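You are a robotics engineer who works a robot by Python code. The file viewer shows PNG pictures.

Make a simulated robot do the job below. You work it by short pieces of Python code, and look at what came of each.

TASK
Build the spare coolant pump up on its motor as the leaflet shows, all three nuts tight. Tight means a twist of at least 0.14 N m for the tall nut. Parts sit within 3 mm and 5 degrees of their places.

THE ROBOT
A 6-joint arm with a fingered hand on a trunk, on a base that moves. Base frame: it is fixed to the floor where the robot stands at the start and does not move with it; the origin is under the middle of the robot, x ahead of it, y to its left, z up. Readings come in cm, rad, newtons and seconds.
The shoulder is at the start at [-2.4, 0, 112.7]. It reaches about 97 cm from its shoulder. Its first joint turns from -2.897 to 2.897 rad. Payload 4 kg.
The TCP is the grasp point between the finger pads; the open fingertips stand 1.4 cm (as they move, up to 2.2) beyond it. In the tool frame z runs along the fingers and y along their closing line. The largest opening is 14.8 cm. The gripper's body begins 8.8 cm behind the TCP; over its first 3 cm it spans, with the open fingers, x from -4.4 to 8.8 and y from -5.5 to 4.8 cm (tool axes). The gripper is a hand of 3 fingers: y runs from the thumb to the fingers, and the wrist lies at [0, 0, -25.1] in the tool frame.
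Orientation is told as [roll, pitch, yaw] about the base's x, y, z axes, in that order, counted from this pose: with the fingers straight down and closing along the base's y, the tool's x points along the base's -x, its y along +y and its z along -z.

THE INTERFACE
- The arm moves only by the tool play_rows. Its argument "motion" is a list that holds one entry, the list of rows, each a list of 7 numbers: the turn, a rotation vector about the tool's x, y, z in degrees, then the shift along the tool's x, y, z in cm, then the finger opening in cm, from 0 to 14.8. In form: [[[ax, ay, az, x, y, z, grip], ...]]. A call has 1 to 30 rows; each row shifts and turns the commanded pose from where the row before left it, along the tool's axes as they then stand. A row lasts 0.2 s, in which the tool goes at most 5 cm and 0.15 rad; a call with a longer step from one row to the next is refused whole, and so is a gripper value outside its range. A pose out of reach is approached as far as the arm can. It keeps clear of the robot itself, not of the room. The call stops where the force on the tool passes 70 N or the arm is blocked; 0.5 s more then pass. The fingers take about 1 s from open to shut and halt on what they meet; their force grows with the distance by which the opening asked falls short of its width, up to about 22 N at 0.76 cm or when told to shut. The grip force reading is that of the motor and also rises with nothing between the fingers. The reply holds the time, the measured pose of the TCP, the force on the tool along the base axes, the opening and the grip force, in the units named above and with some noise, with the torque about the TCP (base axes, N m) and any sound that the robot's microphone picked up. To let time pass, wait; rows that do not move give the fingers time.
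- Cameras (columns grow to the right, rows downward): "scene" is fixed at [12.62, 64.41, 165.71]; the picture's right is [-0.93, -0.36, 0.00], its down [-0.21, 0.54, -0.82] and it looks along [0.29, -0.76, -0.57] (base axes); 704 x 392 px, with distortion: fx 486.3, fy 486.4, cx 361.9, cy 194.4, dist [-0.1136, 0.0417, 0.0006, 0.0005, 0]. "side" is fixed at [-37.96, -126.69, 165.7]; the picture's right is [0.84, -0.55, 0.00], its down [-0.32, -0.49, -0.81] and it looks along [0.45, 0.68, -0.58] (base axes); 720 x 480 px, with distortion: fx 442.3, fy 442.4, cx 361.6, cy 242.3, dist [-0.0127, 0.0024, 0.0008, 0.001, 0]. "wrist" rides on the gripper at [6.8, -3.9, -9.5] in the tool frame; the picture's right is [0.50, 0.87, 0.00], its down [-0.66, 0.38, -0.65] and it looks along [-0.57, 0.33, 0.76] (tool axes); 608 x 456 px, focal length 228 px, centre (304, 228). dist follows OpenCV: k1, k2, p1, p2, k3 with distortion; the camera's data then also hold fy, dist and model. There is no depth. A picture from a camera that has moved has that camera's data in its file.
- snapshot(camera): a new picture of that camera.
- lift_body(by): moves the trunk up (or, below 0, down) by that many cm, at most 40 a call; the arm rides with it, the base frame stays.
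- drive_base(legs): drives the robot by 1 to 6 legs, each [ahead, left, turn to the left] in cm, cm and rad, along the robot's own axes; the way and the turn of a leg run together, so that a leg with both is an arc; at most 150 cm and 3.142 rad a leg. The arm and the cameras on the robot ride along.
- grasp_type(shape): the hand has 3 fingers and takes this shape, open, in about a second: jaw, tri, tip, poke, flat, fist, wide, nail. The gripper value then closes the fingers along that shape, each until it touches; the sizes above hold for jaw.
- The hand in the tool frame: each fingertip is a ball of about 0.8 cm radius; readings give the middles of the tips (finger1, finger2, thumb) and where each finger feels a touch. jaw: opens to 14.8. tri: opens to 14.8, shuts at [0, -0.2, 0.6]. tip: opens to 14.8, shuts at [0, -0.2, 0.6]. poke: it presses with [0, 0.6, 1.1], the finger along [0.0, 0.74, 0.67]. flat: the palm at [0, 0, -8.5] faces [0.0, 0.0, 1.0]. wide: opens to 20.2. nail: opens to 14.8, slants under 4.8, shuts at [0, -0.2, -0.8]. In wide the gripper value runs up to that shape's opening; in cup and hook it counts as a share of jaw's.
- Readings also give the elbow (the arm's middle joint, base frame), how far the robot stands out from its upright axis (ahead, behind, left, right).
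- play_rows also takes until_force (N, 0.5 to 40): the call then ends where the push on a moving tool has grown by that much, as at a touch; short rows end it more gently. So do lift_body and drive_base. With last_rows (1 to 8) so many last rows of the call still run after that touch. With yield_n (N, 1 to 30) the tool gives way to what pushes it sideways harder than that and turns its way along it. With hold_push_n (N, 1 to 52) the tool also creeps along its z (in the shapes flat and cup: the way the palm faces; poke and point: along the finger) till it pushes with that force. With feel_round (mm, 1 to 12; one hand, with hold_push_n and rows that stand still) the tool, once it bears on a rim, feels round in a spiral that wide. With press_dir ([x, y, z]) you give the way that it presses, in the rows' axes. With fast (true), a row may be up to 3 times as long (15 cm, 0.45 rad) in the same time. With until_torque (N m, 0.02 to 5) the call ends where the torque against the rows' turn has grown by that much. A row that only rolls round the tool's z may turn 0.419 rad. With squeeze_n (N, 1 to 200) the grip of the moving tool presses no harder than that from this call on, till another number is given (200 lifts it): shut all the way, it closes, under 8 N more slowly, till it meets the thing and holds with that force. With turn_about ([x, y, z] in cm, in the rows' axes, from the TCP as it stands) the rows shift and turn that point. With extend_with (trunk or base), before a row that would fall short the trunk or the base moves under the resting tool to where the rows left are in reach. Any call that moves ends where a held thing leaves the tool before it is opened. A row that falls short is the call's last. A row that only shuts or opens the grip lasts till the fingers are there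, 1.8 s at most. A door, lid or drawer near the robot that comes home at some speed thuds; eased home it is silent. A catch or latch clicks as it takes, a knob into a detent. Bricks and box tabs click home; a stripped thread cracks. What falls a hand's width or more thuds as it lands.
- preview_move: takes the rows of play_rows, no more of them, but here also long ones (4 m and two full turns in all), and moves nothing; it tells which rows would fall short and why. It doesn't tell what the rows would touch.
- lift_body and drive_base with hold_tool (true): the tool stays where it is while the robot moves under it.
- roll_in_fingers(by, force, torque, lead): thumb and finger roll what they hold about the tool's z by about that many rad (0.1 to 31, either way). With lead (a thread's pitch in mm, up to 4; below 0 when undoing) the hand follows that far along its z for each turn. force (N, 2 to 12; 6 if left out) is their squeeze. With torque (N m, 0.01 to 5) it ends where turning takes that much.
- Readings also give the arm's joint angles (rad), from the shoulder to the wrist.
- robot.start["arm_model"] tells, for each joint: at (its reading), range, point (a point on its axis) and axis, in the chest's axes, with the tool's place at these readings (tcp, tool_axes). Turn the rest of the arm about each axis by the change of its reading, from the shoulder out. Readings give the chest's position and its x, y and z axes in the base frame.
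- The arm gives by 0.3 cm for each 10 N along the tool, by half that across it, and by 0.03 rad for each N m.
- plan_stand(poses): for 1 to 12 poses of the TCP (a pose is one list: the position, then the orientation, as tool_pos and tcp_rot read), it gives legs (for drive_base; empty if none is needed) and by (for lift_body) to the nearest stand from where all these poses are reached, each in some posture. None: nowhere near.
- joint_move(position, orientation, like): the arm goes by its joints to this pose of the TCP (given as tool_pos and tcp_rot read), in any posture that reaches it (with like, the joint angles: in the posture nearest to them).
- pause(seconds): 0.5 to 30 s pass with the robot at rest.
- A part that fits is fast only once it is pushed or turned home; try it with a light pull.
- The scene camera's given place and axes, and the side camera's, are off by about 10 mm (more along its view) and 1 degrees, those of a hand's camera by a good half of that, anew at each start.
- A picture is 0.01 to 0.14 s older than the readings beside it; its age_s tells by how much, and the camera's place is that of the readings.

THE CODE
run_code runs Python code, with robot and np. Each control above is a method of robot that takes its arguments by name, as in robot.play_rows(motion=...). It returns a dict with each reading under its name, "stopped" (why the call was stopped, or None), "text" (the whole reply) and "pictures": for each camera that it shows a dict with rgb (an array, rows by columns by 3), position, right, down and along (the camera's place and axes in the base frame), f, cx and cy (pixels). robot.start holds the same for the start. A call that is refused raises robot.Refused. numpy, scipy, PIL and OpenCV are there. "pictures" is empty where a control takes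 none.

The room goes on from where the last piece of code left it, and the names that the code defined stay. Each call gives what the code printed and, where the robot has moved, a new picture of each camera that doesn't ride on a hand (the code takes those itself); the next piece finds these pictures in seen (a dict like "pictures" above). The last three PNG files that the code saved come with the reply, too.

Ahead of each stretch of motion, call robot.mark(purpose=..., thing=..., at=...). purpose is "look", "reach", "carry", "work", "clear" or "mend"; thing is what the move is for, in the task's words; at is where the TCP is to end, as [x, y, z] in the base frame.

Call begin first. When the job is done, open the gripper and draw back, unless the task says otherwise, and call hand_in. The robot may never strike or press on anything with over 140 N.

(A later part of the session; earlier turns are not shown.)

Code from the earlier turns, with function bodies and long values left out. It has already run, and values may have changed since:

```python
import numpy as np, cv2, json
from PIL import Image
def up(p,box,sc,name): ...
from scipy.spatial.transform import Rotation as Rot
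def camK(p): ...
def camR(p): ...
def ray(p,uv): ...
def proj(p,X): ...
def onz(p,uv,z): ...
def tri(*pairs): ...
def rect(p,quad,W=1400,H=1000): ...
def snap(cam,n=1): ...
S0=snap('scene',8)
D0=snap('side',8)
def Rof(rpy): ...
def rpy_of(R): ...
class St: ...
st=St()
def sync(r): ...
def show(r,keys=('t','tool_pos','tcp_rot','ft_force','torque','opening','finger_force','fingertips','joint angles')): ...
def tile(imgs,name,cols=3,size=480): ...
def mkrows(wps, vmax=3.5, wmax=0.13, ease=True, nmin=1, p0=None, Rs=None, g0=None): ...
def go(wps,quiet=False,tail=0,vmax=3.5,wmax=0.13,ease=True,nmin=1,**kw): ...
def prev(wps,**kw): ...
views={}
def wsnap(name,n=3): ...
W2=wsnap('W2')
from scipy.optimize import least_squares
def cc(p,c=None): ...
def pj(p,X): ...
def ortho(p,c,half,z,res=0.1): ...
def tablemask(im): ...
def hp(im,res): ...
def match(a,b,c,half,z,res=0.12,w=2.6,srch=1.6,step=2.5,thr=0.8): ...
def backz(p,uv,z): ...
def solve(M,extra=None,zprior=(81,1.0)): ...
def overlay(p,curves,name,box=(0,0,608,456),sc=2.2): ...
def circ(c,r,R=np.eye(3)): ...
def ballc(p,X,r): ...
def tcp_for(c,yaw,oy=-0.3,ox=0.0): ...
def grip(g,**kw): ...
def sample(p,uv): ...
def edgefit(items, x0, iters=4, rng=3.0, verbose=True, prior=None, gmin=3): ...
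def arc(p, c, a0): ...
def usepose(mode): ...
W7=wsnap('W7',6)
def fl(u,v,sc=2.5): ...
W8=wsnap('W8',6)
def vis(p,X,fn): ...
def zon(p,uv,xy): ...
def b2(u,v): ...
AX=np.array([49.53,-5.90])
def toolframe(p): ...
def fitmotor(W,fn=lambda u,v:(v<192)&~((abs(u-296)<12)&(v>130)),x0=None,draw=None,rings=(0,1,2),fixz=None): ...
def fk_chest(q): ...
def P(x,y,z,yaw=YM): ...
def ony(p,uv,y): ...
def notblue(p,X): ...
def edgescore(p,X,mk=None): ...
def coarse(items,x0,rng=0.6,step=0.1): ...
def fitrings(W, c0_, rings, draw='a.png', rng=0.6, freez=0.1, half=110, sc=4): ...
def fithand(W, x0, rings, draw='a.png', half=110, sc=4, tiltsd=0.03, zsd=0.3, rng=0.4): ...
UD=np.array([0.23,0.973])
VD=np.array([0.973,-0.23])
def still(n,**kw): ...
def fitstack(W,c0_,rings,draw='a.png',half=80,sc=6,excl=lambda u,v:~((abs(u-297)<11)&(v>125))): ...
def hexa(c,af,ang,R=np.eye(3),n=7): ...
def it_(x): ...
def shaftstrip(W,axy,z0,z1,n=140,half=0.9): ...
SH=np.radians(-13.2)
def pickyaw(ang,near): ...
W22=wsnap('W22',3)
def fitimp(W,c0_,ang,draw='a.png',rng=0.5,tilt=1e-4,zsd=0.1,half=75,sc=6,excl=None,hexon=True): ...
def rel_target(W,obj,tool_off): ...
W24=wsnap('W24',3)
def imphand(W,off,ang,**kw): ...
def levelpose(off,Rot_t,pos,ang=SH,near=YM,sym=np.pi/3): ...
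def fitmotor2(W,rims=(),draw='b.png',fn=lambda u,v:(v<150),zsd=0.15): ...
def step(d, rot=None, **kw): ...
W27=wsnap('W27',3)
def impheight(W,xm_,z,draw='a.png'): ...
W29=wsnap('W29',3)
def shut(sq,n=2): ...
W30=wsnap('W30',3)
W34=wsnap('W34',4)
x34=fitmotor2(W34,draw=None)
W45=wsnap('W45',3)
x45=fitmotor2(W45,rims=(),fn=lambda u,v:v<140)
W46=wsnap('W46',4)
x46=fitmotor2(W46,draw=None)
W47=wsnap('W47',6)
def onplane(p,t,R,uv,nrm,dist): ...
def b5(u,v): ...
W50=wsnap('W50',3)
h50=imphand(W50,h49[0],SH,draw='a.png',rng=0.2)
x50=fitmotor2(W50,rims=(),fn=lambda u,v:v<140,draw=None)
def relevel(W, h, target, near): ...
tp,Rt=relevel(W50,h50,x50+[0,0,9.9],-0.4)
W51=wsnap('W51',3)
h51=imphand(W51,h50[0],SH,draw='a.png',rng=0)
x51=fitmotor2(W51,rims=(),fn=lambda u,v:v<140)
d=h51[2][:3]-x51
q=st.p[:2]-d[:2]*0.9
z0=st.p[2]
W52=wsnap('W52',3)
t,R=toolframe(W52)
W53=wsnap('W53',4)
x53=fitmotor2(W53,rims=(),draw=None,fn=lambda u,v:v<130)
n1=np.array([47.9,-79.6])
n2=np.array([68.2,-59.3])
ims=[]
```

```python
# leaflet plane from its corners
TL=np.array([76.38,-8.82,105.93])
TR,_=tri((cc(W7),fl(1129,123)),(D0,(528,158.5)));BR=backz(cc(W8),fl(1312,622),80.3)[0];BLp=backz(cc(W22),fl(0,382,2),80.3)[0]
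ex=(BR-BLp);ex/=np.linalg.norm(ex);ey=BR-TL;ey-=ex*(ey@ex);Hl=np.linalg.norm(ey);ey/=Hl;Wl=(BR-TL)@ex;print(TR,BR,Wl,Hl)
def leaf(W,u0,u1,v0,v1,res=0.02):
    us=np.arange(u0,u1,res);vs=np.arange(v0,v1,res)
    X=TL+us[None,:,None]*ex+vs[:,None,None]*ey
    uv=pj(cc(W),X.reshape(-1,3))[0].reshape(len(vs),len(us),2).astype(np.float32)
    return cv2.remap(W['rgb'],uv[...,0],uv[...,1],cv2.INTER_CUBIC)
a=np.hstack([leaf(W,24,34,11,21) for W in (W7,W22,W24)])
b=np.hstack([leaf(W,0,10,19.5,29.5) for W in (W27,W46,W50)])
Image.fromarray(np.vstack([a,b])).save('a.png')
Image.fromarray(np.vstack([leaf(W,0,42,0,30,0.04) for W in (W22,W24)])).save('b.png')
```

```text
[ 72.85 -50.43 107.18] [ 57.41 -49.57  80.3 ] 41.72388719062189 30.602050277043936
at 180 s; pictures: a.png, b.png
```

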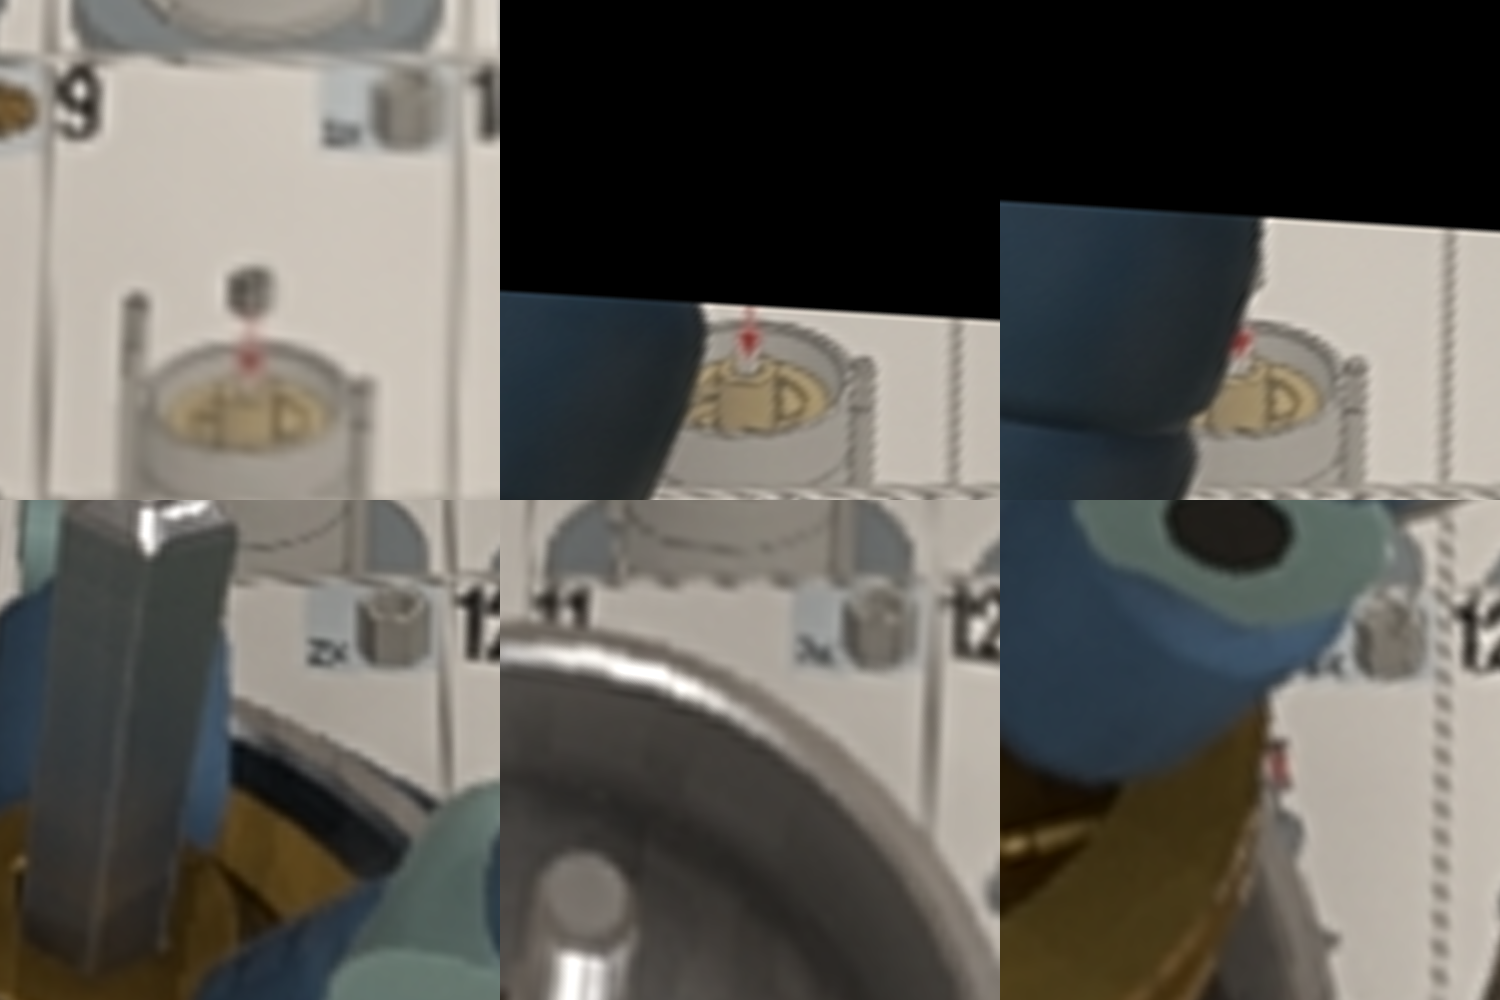

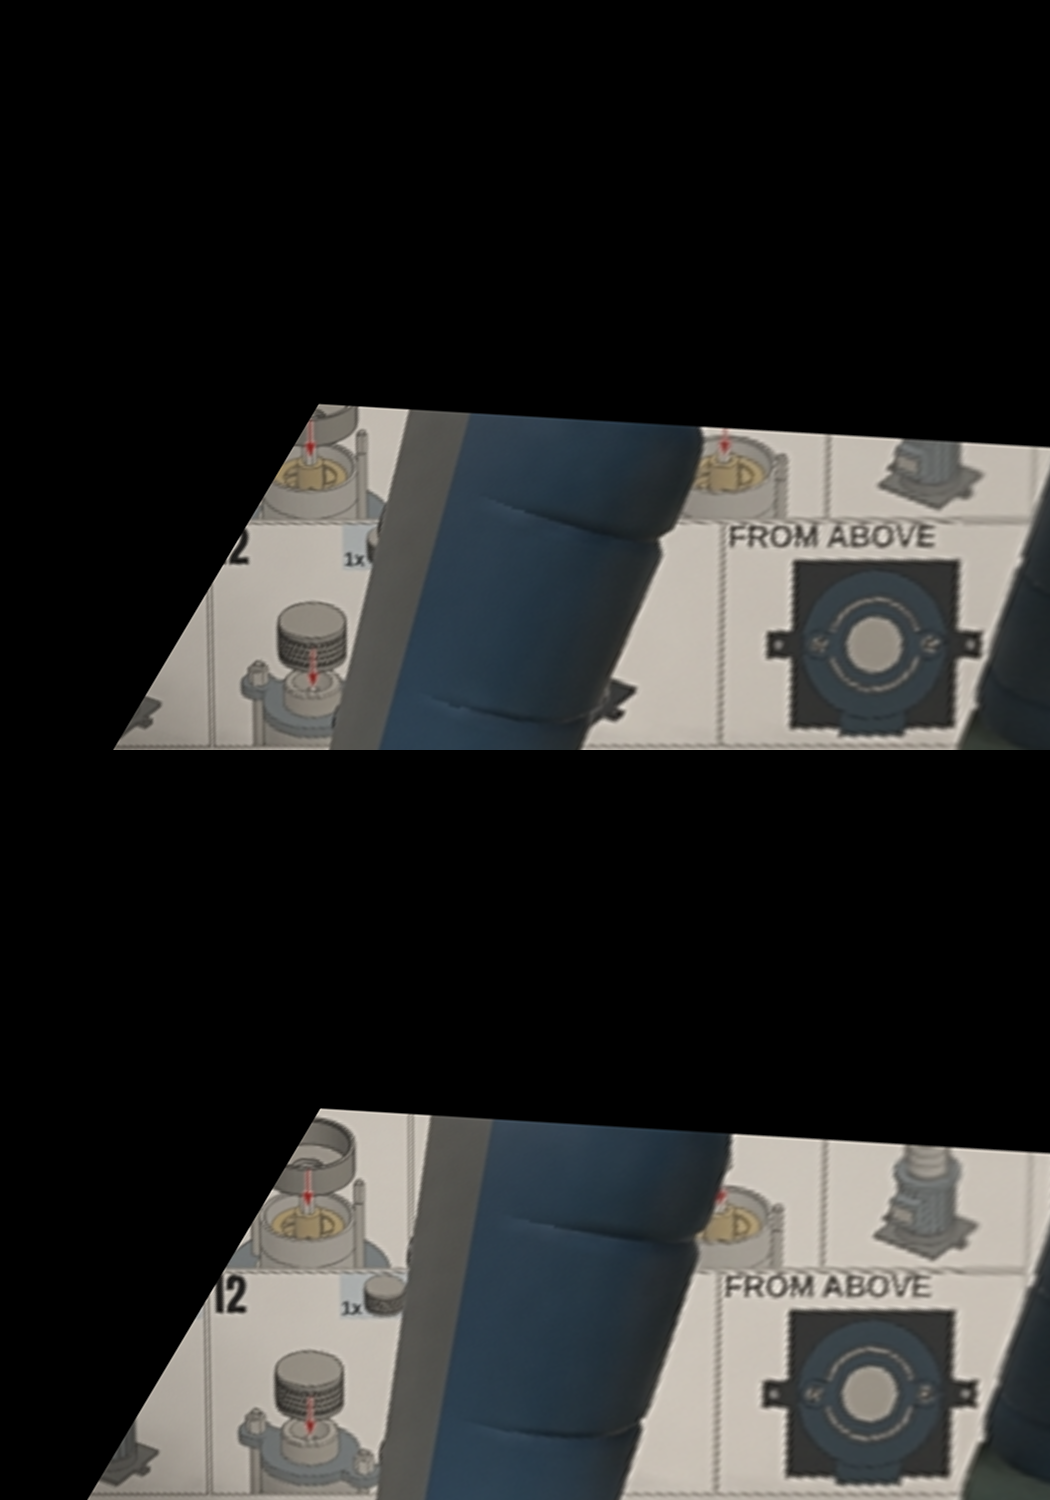

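```python
NN=np.array([0.968,-0.25]);TT=np.array([0.25,0.968])
def nt(X): X=np.array(X);return np.round([X[:2]@NN,X[:2]@TT,X[2]],1)
# refine the two fixed cameras with points that the wrist camera has measured
known=[([*AX,103.97],(320,216),(383,135.5)),([*AX,94.5],(321,251),(383,159.5)),([50.7,-1.1,104.3],(304,226),(377.6,129.5)),([48.4,-10.7,104.3],(334.5,201.5),(388.5,139.5)),
([33.65,-29.75,80.93],(418,248.3),(384.5,236)),([31.1,-55.9,80.93],(451.6,196.3),(430,282)),([31.7,-77.1,82.55],(464.5,156.5),(486,319)),([16.95,-79.3,82.55],(510.3,162.5),(449,350)),([16.45,-97,82.55],(517.8,138.5),(504.8,406.5)),
([77.9,5,80.93],(196.3,291),None),([47.9,-79.6,80.6],(420.7,148.3),(533.5,307)),(TL,(223,173.5),(442.5,117)),(BR,(362.5,188.5),(478.5,241.5))]
fix={}
for nm,C,i in (('S',S0,1),('D',D0,2)):
    f=lambda c:np.concatenate([proj(cc(C,c),k[0])[0]-np.array(k[i]) for k in known if k[i]]+[c[:3]/0.02,c[3:]/1.5])
    o=least_squares(f,np.zeros(6),loss='soft_l1');fix[nm]=o.x;print(nm,o.x,np.abs(o.fun[:-6]).mean())
Sc,Dc=cc(S0,fix['S']),cc(D0,fix['D'])
up(S0,(310,0,520,190),6,'a.png');up(D0,(490,80,720,340),5,'b.png')
for k,(a,b) in {'board top left':((362,110),(523,191)),'sign BL':((363.5,106),(522.5,188)),'sign BR':((432,66.5),(642,278)),'sign TL':((321.5,10),(589,92))}.items():
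    X,e=tri((Sc,a),(Dc,b));print(k,X,nt(X),e)
print('board foot',nt(onz(Sc,(362.5,172),80)),nt(onz(Sc,(343,147),82)),'sign base',nt(onz(Sc,(343.5,102.5),106)))
print('nut2',nt([*n2,80]),'leaflet',nt(TR),nt(BR),nt(backz(cc(W47),fl(992,168),80.2)[0]),'wall',nt(backz(cc(W47),fl(0,845),80)[0]),nt(backz(cc(W47),fl(1030,115),80)[0]))
```

```text
S [-0.01 -0.01 -0.01  0.01 -0.12  0.4 ] 0.6347385888054606
D [-0.01 -0.    0.01 -0.6   0.01 -0.44] 0.517089382386238
board top left [ 61.4  -58.72 102.25] [ 74.1 -41.5 102.3] [0.15, 0.15]
sign BL [ 60.88 -58.75 103.52] [ 73.6 -41.7 103.5] [0.03, 0.03]
sign BR [ 50.87 -99.43 103.32] [ 74.1 -83.5 103.3] [0.17, 0.17]
sign TL [ 75.18 -62.02 129.31] [ 88.3 -41.2 129.3] [0.05, 0.05]
board foot [ 73.9 -41.9  80. ] [ 86.7 -48.1  82. ] sign base [ 76.5 -35.8 106. ]
nut2 [ 80.8 -40.4  80. ] leaflet [ 83.1 -30.6 107.2] [ 68.  -33.6  80.3] [ 87.  -30.1  80.2] wall [88.7 38.2 80. ] [ 90.4 -52.2  80. ]
at 180 s; pictures: a.png, b.png
```

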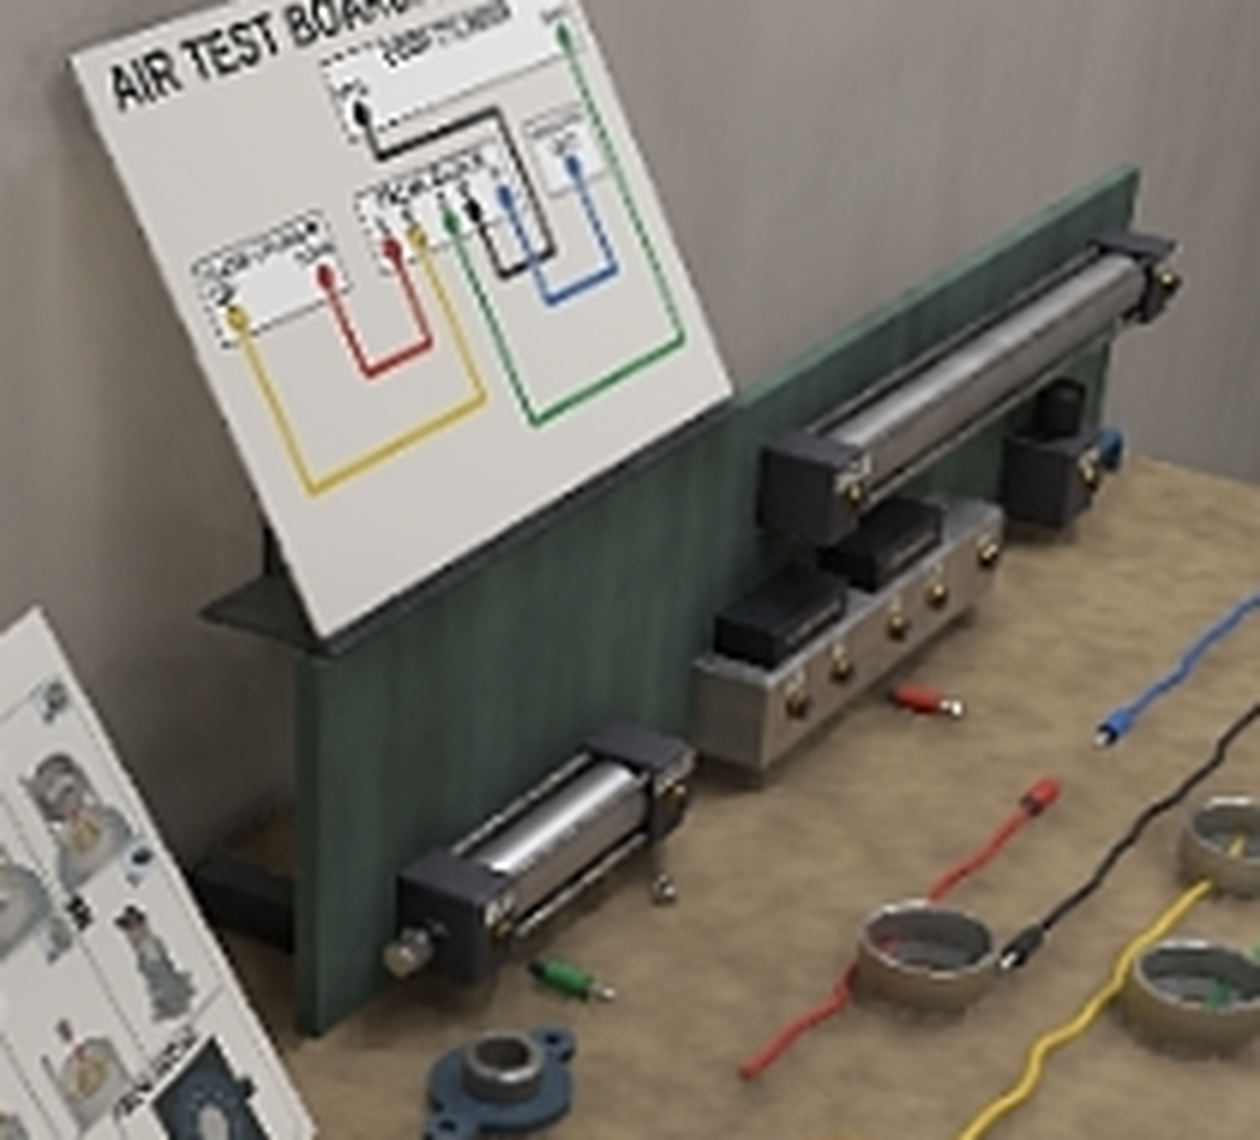

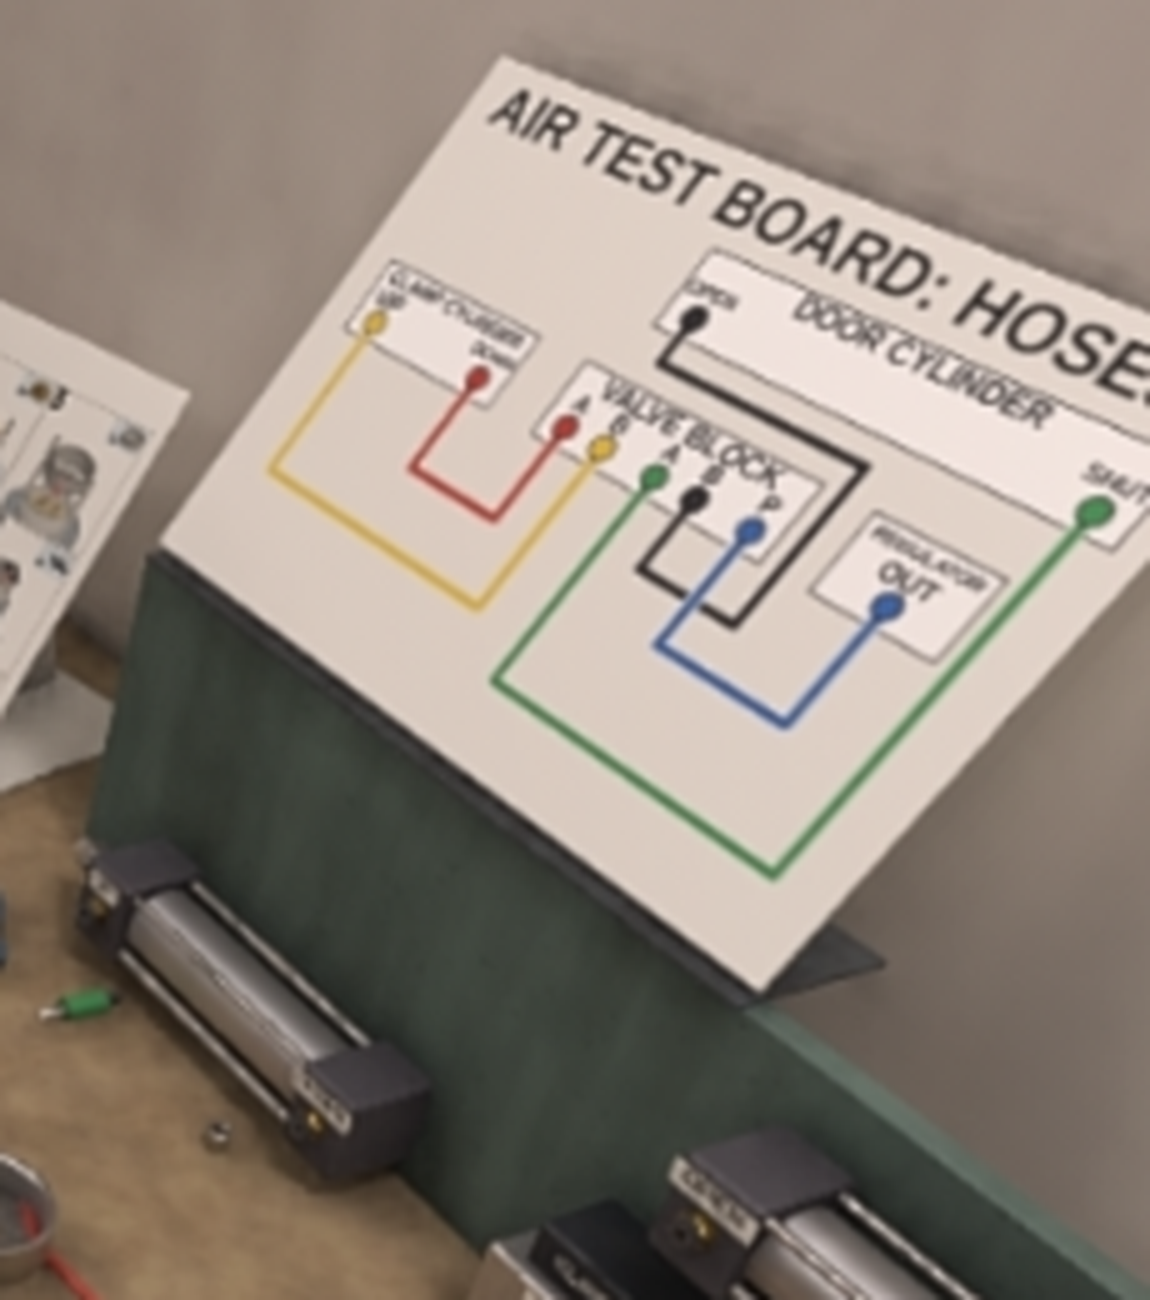

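```python
D2=snap('side',8);S2=snap('scene',8)
up(D2,(0,40,280,200),5.4,'a.png')
up(S0,(430,60,610,160),8,'b.png')
im=ortho(Sc,(55,-50),105,80.3,0.15)[0]
Image.fromarray(im[350:1100]).save('c.png')
```

```text
at 180 s; pictures: a.png, b.png, c.png
```

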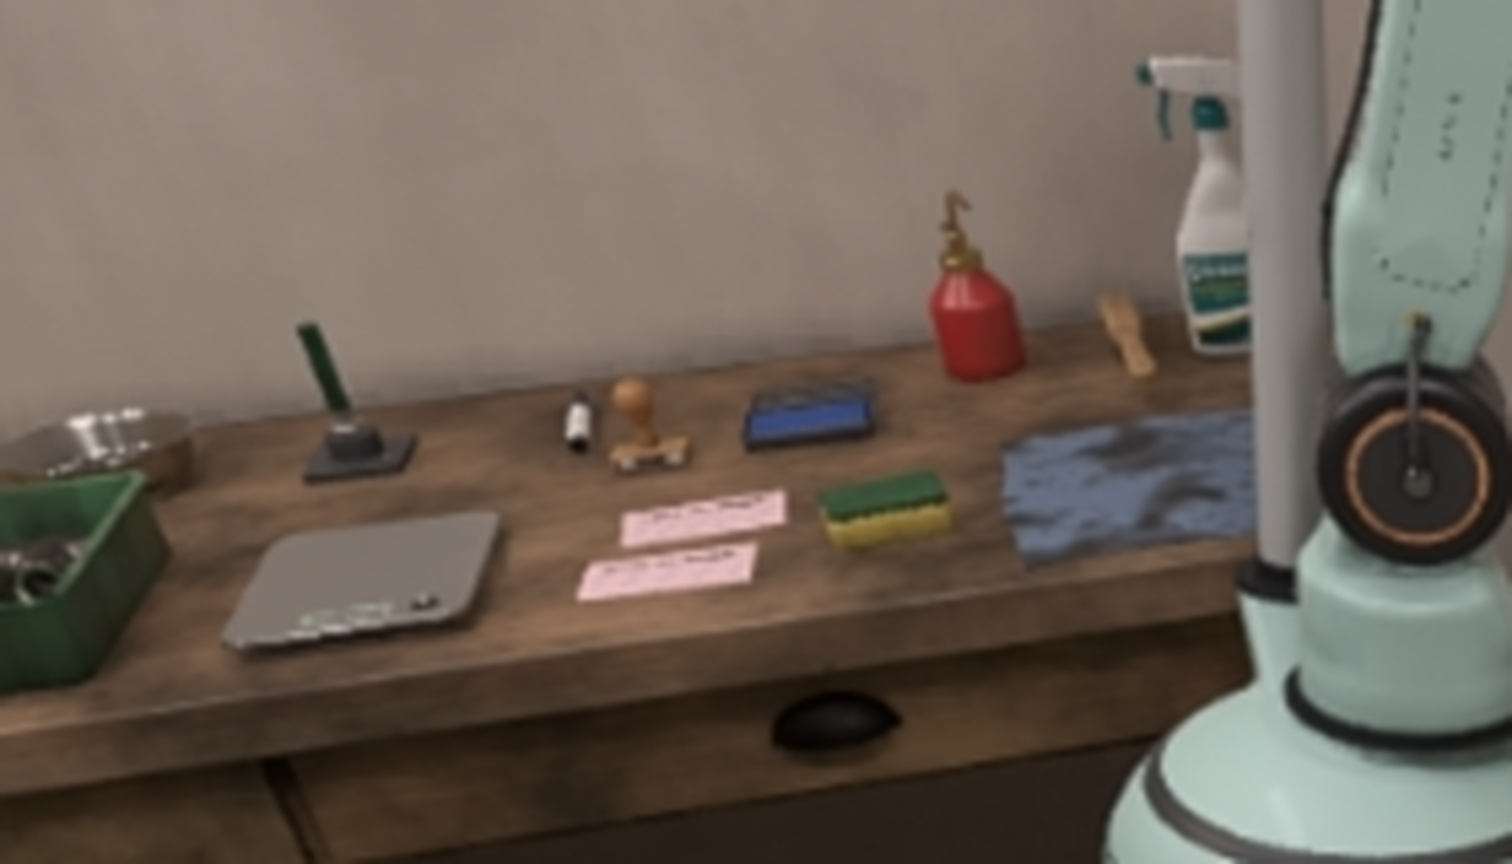

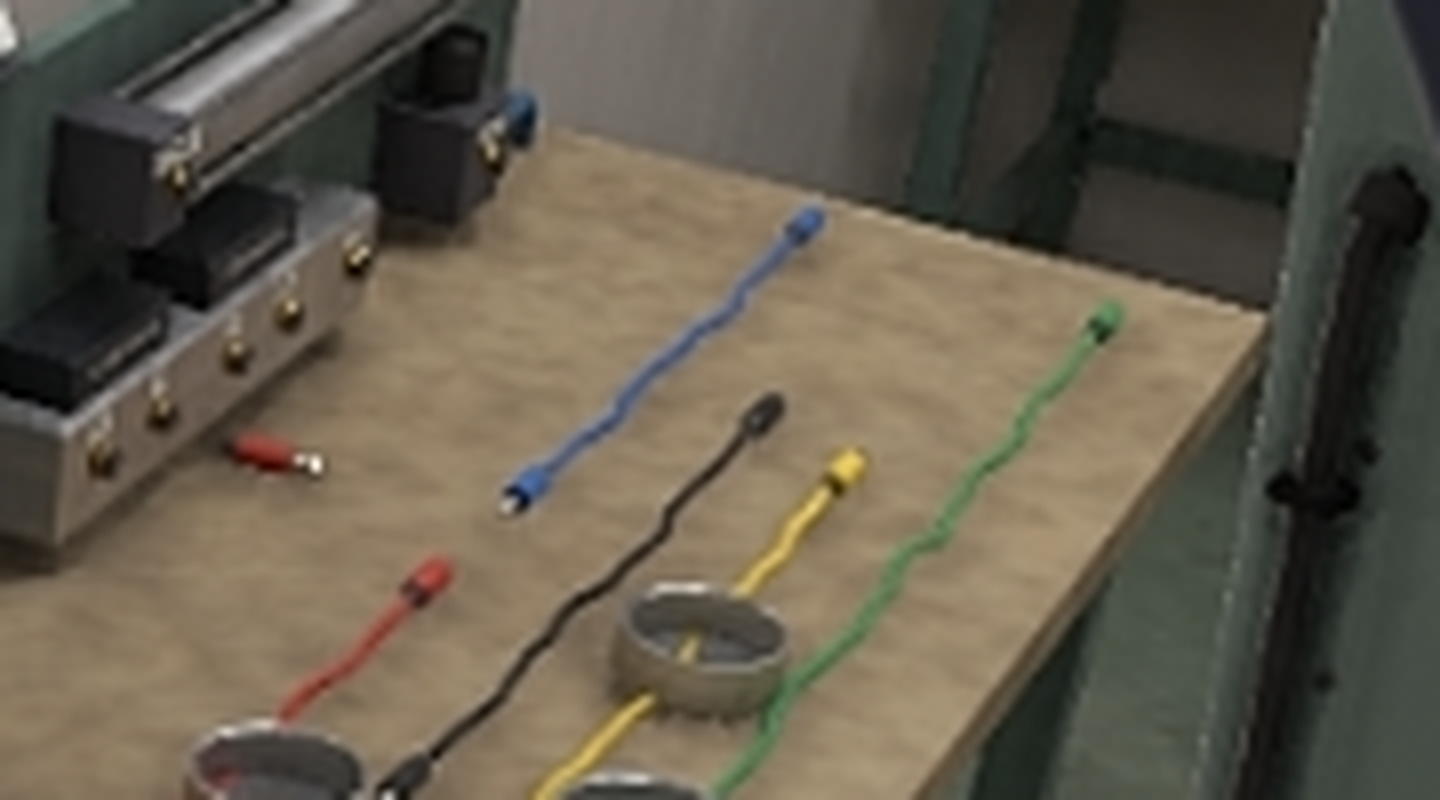

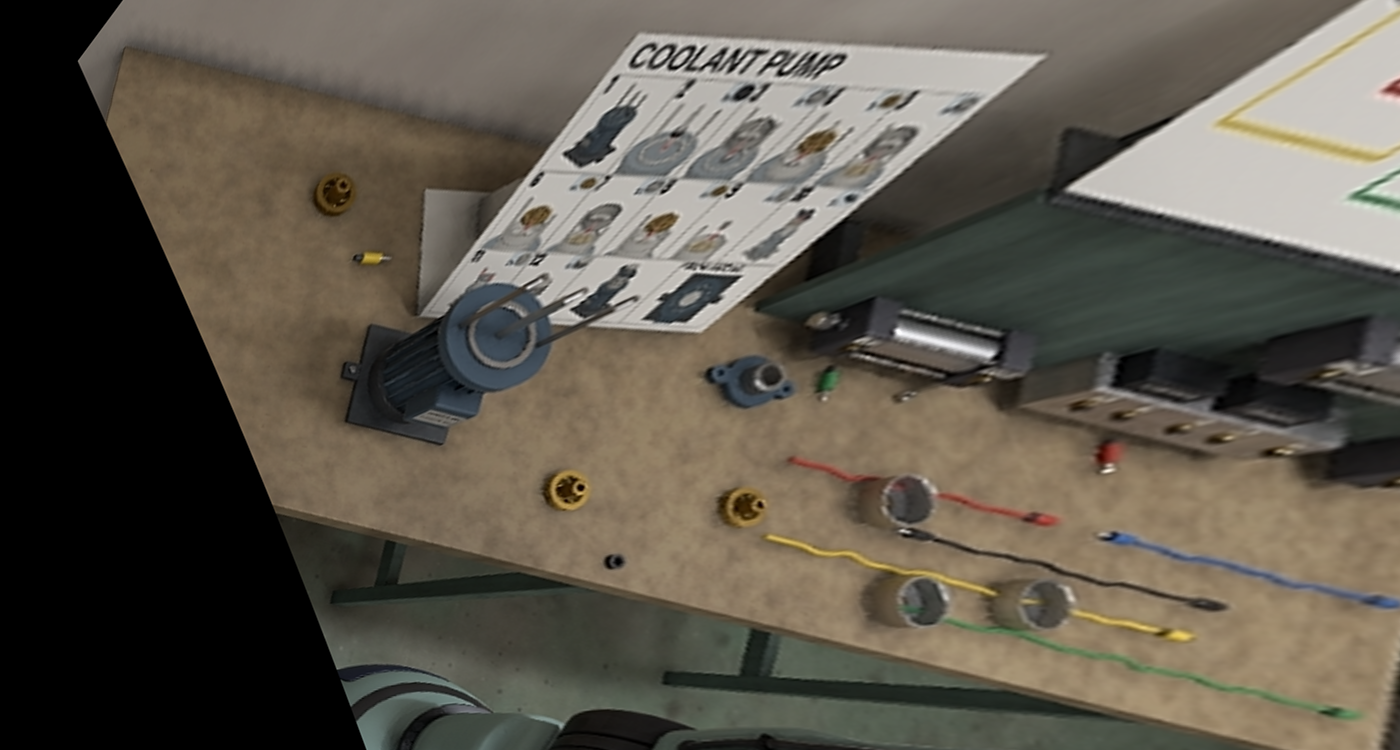

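```python
def xy(n,t,z=None):
    q=n*NN/np.linalg.norm(NN)**2+t*TT/np.linalg.norm(TT)**2
    return q if z is None else np.array([*q,z])
print('edge',nt(backz(cc(W2),(708/2.2,2),80)[0]),nt(backz(cc(W2),(420/2.2,650/2.2),80)[0]),nt(backz(cc(W22),fl(1090,908,2),80)[0]))
b=np.array(st.last['robot x, y, heading']);tg=xy(15.6,-20.4);dv=Rot.from_rotvec([0,0,-b[2]]).as_matrix()[:2,:2]@(tg-b[:2]);print(tg,dv)
robot.mark(purpose='look',thing='tall nut and strainer',at=xy(76,-16,111).tolist())
r=robot.drive_base(legs=[[float(dv[0]),float(dv[1]),0.]]); show(r); sync(r); print(r['robot x, y, heading'],r['chest position'],r['stands out'])
for yw in (-2.3,-2.8):
    prev([(xy(66,-20,112),yw+0.6,2.8),(xy(77,-16,111),yw,2.8)])
```

```text
edge [ 28.  -22.8  80. ] [ 28.8 -50.6  80. ] [ 28.1 -26.3  80. ]
[ 10.01 -23.66] [  4.62 -31.93]
stopped: None | t=183.1 tool_pos=[46.43, -37.7, 109.04] tcp_rot=[0.002, 0.003, -0.495] ft_force=[-0.4, 0.0, -0.6] torque=[0.02, 0.02, 0.01] opening=2.8 finger_force=0.0 fingertips=[[1.95, 1.11, 0.62], [-1.94, 1.23, 0.67], [-0.01, -2.15, 0.66]] joint angles=[0.126, 0.035, 0.0, 1.955, 0.021, 1.023, -1.452]
    ['stops so far: 1']
[10.29, -24.06, -0.24] [4.76, -22.54, 113.12] [44.9, 27.7, 35.6, 26.0]
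16 every row is in reach
fingertips at the last pose, as now bent (base frame): [[72.6, -34.0, 110.5], [70.1, -36.9, 110.5], [69.0, -33.3, 110.5]]
20 every row is in reach
fingertips at the last pose, as now bent (base frame): [[72.7, -35.1, 110.5], [69.1, -36.4, 110.5], [69.8, -32.8, 110.5]]
at 183 s; pictures: scene, side
```

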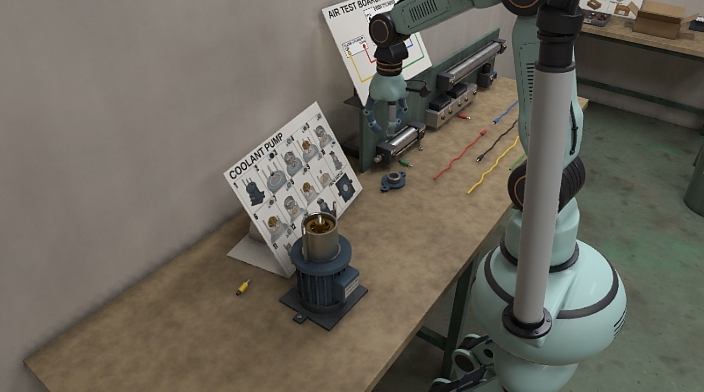

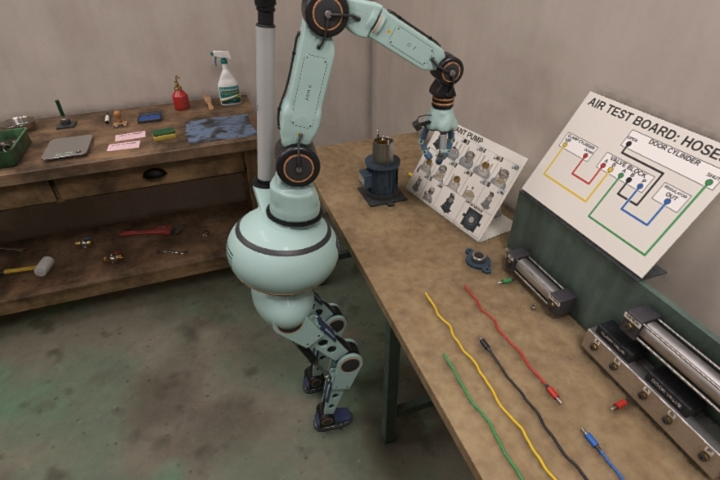

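```python
r=go([(xy(66,-20,111.5),-1.6,2.8),(xy(77.3,-17,110.5),-2.7,2.8)],vmax=3.5,wmax=0.145,tail=1)
W54=wsnap('W54',10);usepose('pic')
F=W54['rgb'][::-1,::-1];Image.fromarray(F).resize((1520,1140),Image.BICUBIC).save('a.png')
print(nt(cc(W54)['position']))
uv=pj(cc(W54),[xy(80,-75,80)])[0][0];u,v=int(607-uv[0]),int(455-uv[1]);print(u,v)
G=(255*np.clip(F/255*2.2,0,1)**0.8).astype(np.uint8);up(G,(u-60,v-60,u+60,v+70),9,'b.png')
```

```text
stopped: None | t=186.9 tool_pos=[70.58, -35.88, 110.49] tcp_rot=[-0.002, 0.0, -2.698] ft_force=[0.9, -1.5, 0.7] torque=[0.01, 0.0, -0.01] opening=2.8 finger_force=0.0 fingertips=[[1.95, 1.11, 0.62], [-1.94, 1.23, 0.67], [-0.01, -2.15, 0.66]] joint angles=[-0.047, 0.66, 0.0, 0.909, -0.005, 1.442, 0.932]
    ["joints allow a turn about the tool's z of: [1.92, -3.84]", 'stops so far: 1']
[ 80.2 -10.4 118.9]
231 159
at 187 s; pictures: scene, side, a.png, b.png
```

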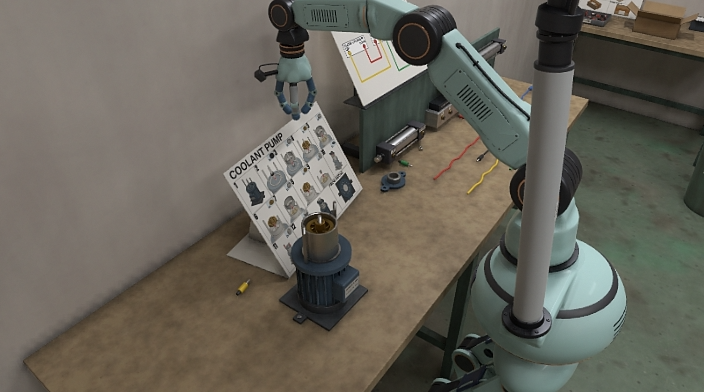

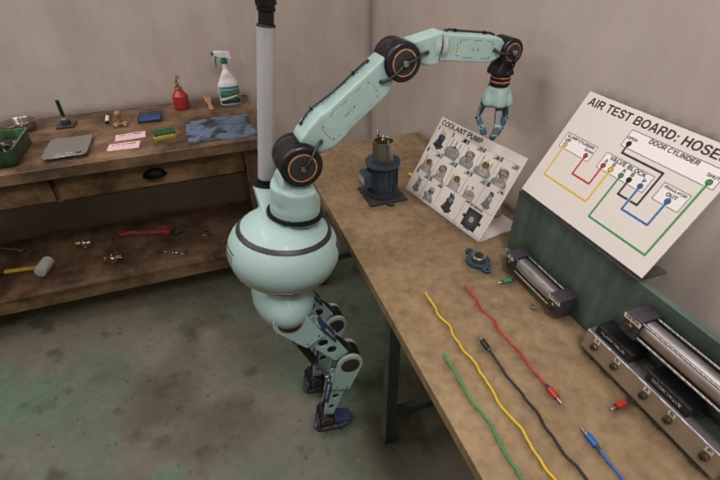

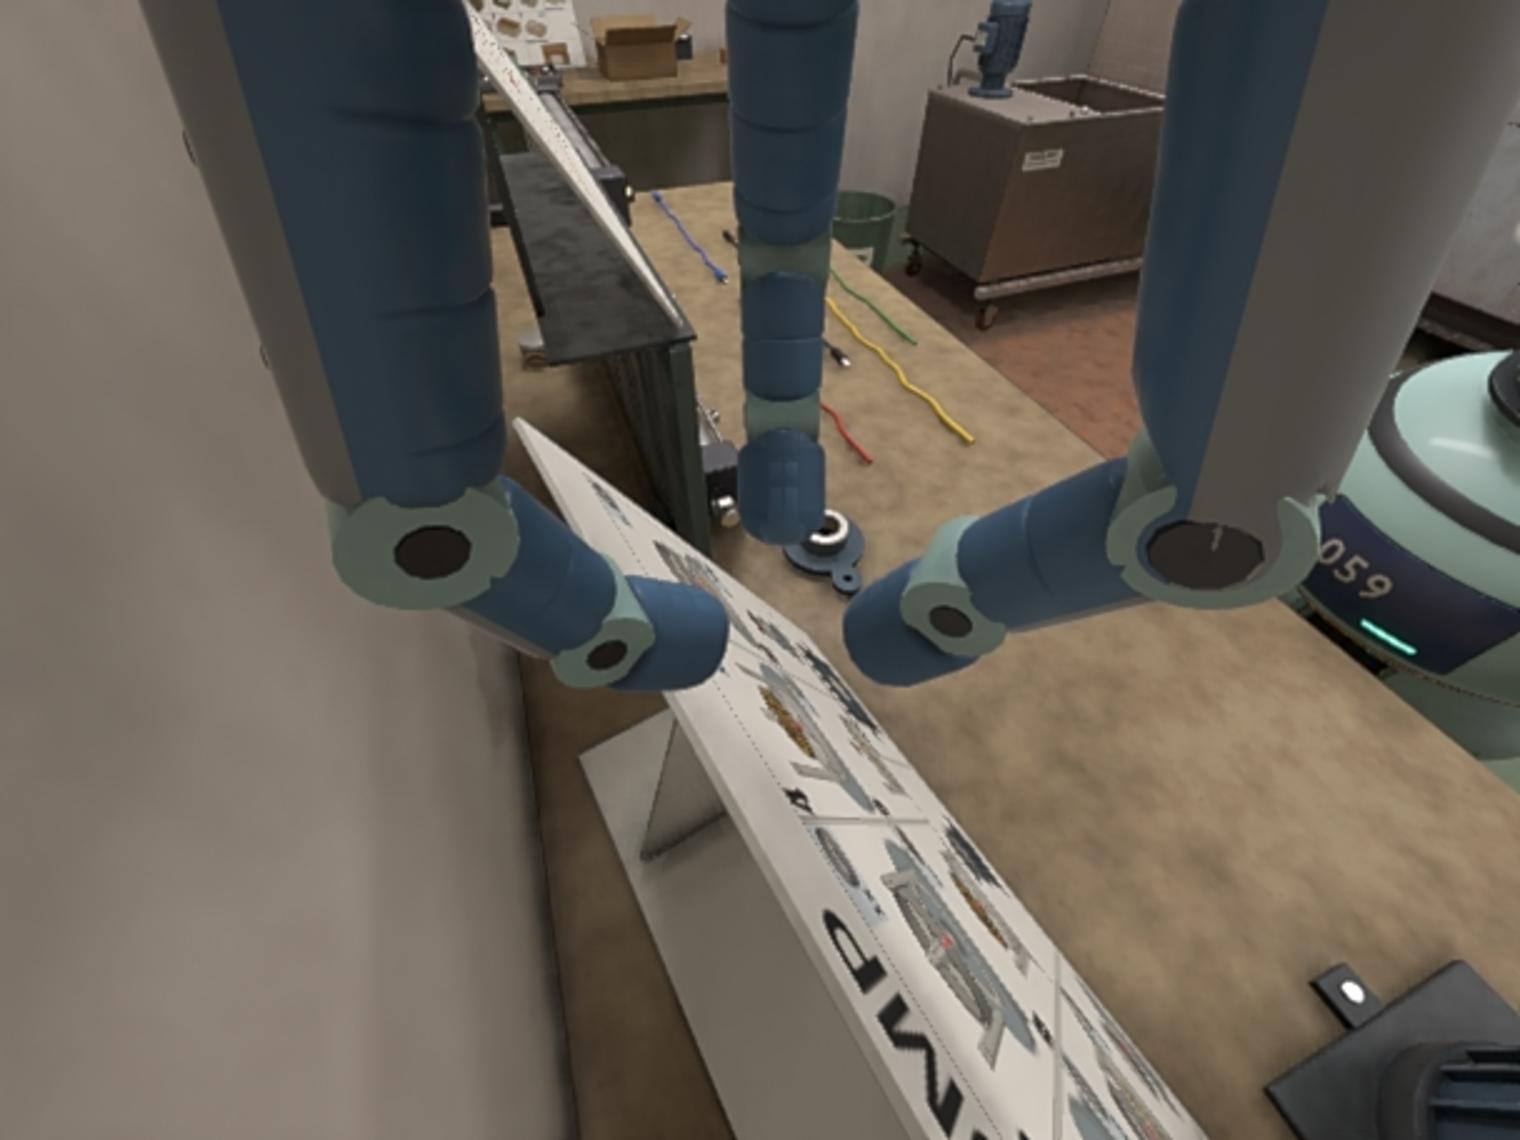

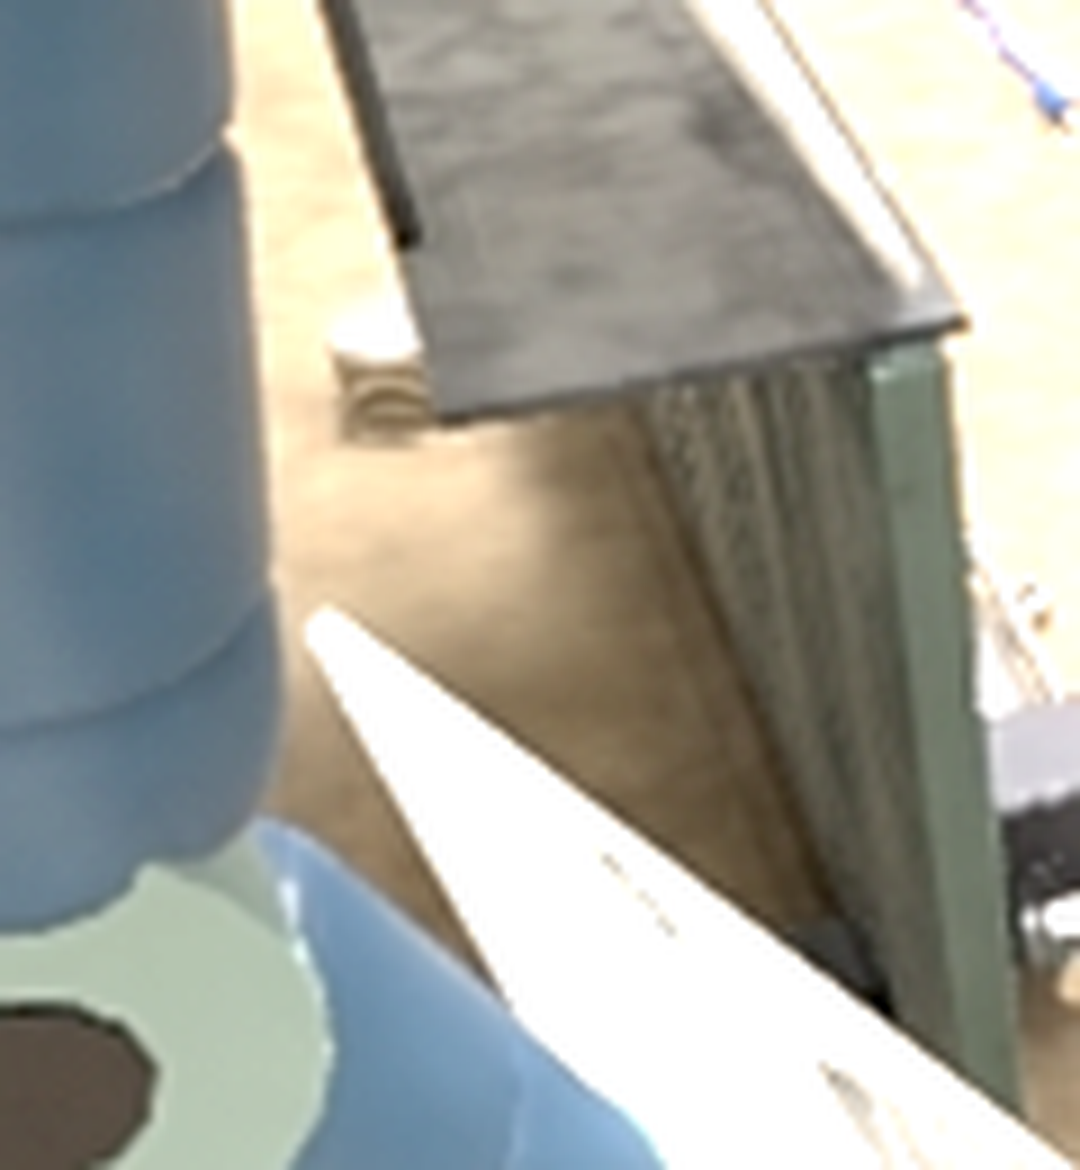

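```python
p=cc(W54)
def b9(a,b): return (607-(u-60+(a+.5)/9-.5),455-(v-60+(b+.5)/9-.5))
print('strainer base front',nt(backz(p,b9(385,445),80)[0]),'left',nt(backz(p,b9(338,420),80)[0]),'top',nt(backz(p,b9(385,330),82.5)[0]),nt(backz(p,b9(332,345),82.5)[0]))
for z in (102.6,103): print('plate',[nt(backz(p,q,z)[0]) for q in (b9(440,420),b9(965,320),fl(499,157))])
print('board top',nt(backz(p,b9(875,372),102.2)[0]),nt(backz(p,b9(945,360),102.2)[0]),'board back foot line',nt(backz(p,b9(640,410),80)[0]),nt(backz(p,b9(830,910),80)[0]))
print('wall',nt(backz(p,fl(580,1130),80)[0]),nt(backz(p,fl(525,700),80)[0]))
print('leaflet plate',nt(backz(p,fl(580,757),80.2)[0]),'wedge',nt(backz(p,fl(645,860),80.2)[0]),'TR',nt(tri((p,fl(516,420)),(cc(W7),fl(1129,123)))[0]))
print('far end',nt(backz(p,fl(497,225),80)[0]),nt(backz(p,fl(730,182),80)[0]))
up(G,(190,60,280,200),10,'a.png')
```

```text
strainer base front [ 84.5 -83.6  80. ] left [ 85.9 -85.9  80. ] top [ 83.4 -86.9  82.5] [ 85.3 -86.4  82.5]
plate [array([ 81.1, -41.5, 102.6]), array([ 72.8, -41.8, 102.6]), array([ 81.3, -83.8, 102.6])]
plate [array([ 81.1, -40.8, 103. ]), array([ 73., -41., 103.]), array([ 81.2, -82. , 103. ])]
board top [ 74.4 -41.4 102.2] [ 73.3 -41.4 102.2] board back foot line [ 75.5 -82.8  80. ] [ 75.2 -54.1  80. ]
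wall [ 89.3 -11.   80. ] [ 89.8 -35.8  80. ]
leaflet plate [ 86.5 -29.8  80.2] wedge [ 83.7 -21.8  80.2] TR [ 82.5 -30.6 106.4]
far end [  85.9 -139.    80. ] [  36.9 -148.2   80. ]
at 187 s; pictures: a.png
```

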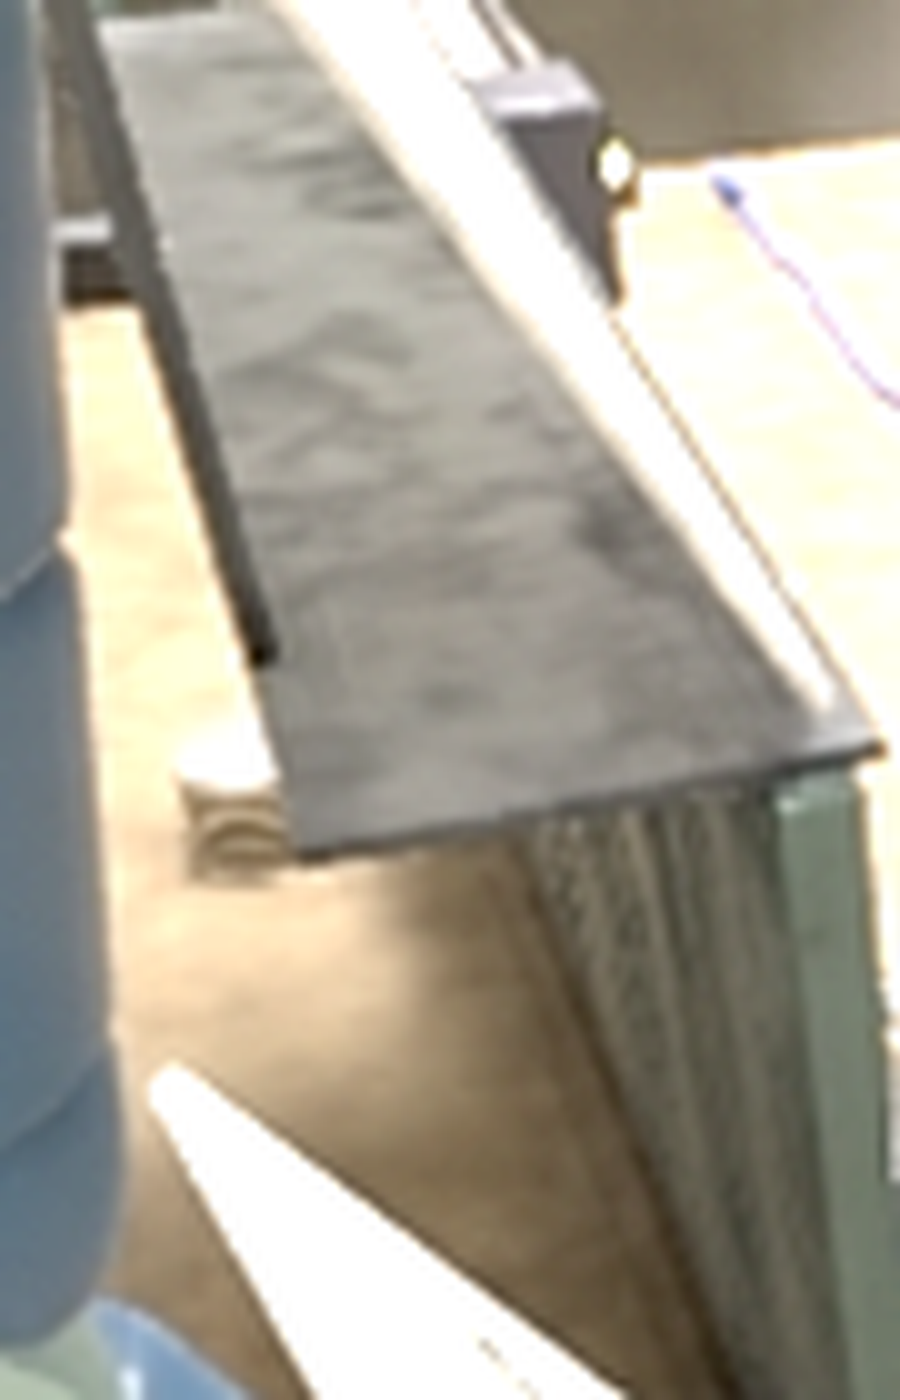

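```python
ims=[]
def thread(W,axy,z0,z1):
    im,ss,D,az=shaftstrip(W,axy,z0,z1,n=300,half=0.9); return cv2.resize(im,(360,300))[::-1]
x45c=x45[:2]
for W,xm_ in ((W45,x45),(W46,x46),(W34,x34)):
    row=[thread(W,xm_[:2]+k*4.92*UD,xm_[2]+7.5,xm_[2]+10.5) for k in (-1,0,1)]
    ims.append(np.hstack(row))
A=np.vstack(ims).copy()
for k in range(3):
    for d_ in (-0.4,0.4): A[:,int(k*360+180+d_*200)]=(255,0,0)
Image.fromarray(A).save('a.png')
def nutcurves(c,H,AF,ang,bore=0.36):
    return [hexa([c[0],c[1],c[2]+H-0.05],AF,ang),hexa([c[0],c[1],c[2]+0.03],AF,ang),circ([c[0],c[1],c[2]+H],bore)]
out=[]
for W in (W29,W30):
    p=cc(W);uv=pj(p,[*n1,80.6])[0][0];u_,v_=int(uv[0]),int(uv[1])
    out.append(np.array(Image.fromarray(W['rgb']).crop((u_-14,v_-14,u_+14,v_+14)).resize((700,700),Image.LANCZOS)));print(u_-14,v_-14)
Image.fromarray(np.hstack(out)).save('b.png')
```

```text
315 287
399 251
at 187 s; pictures: a.png, b.png
```

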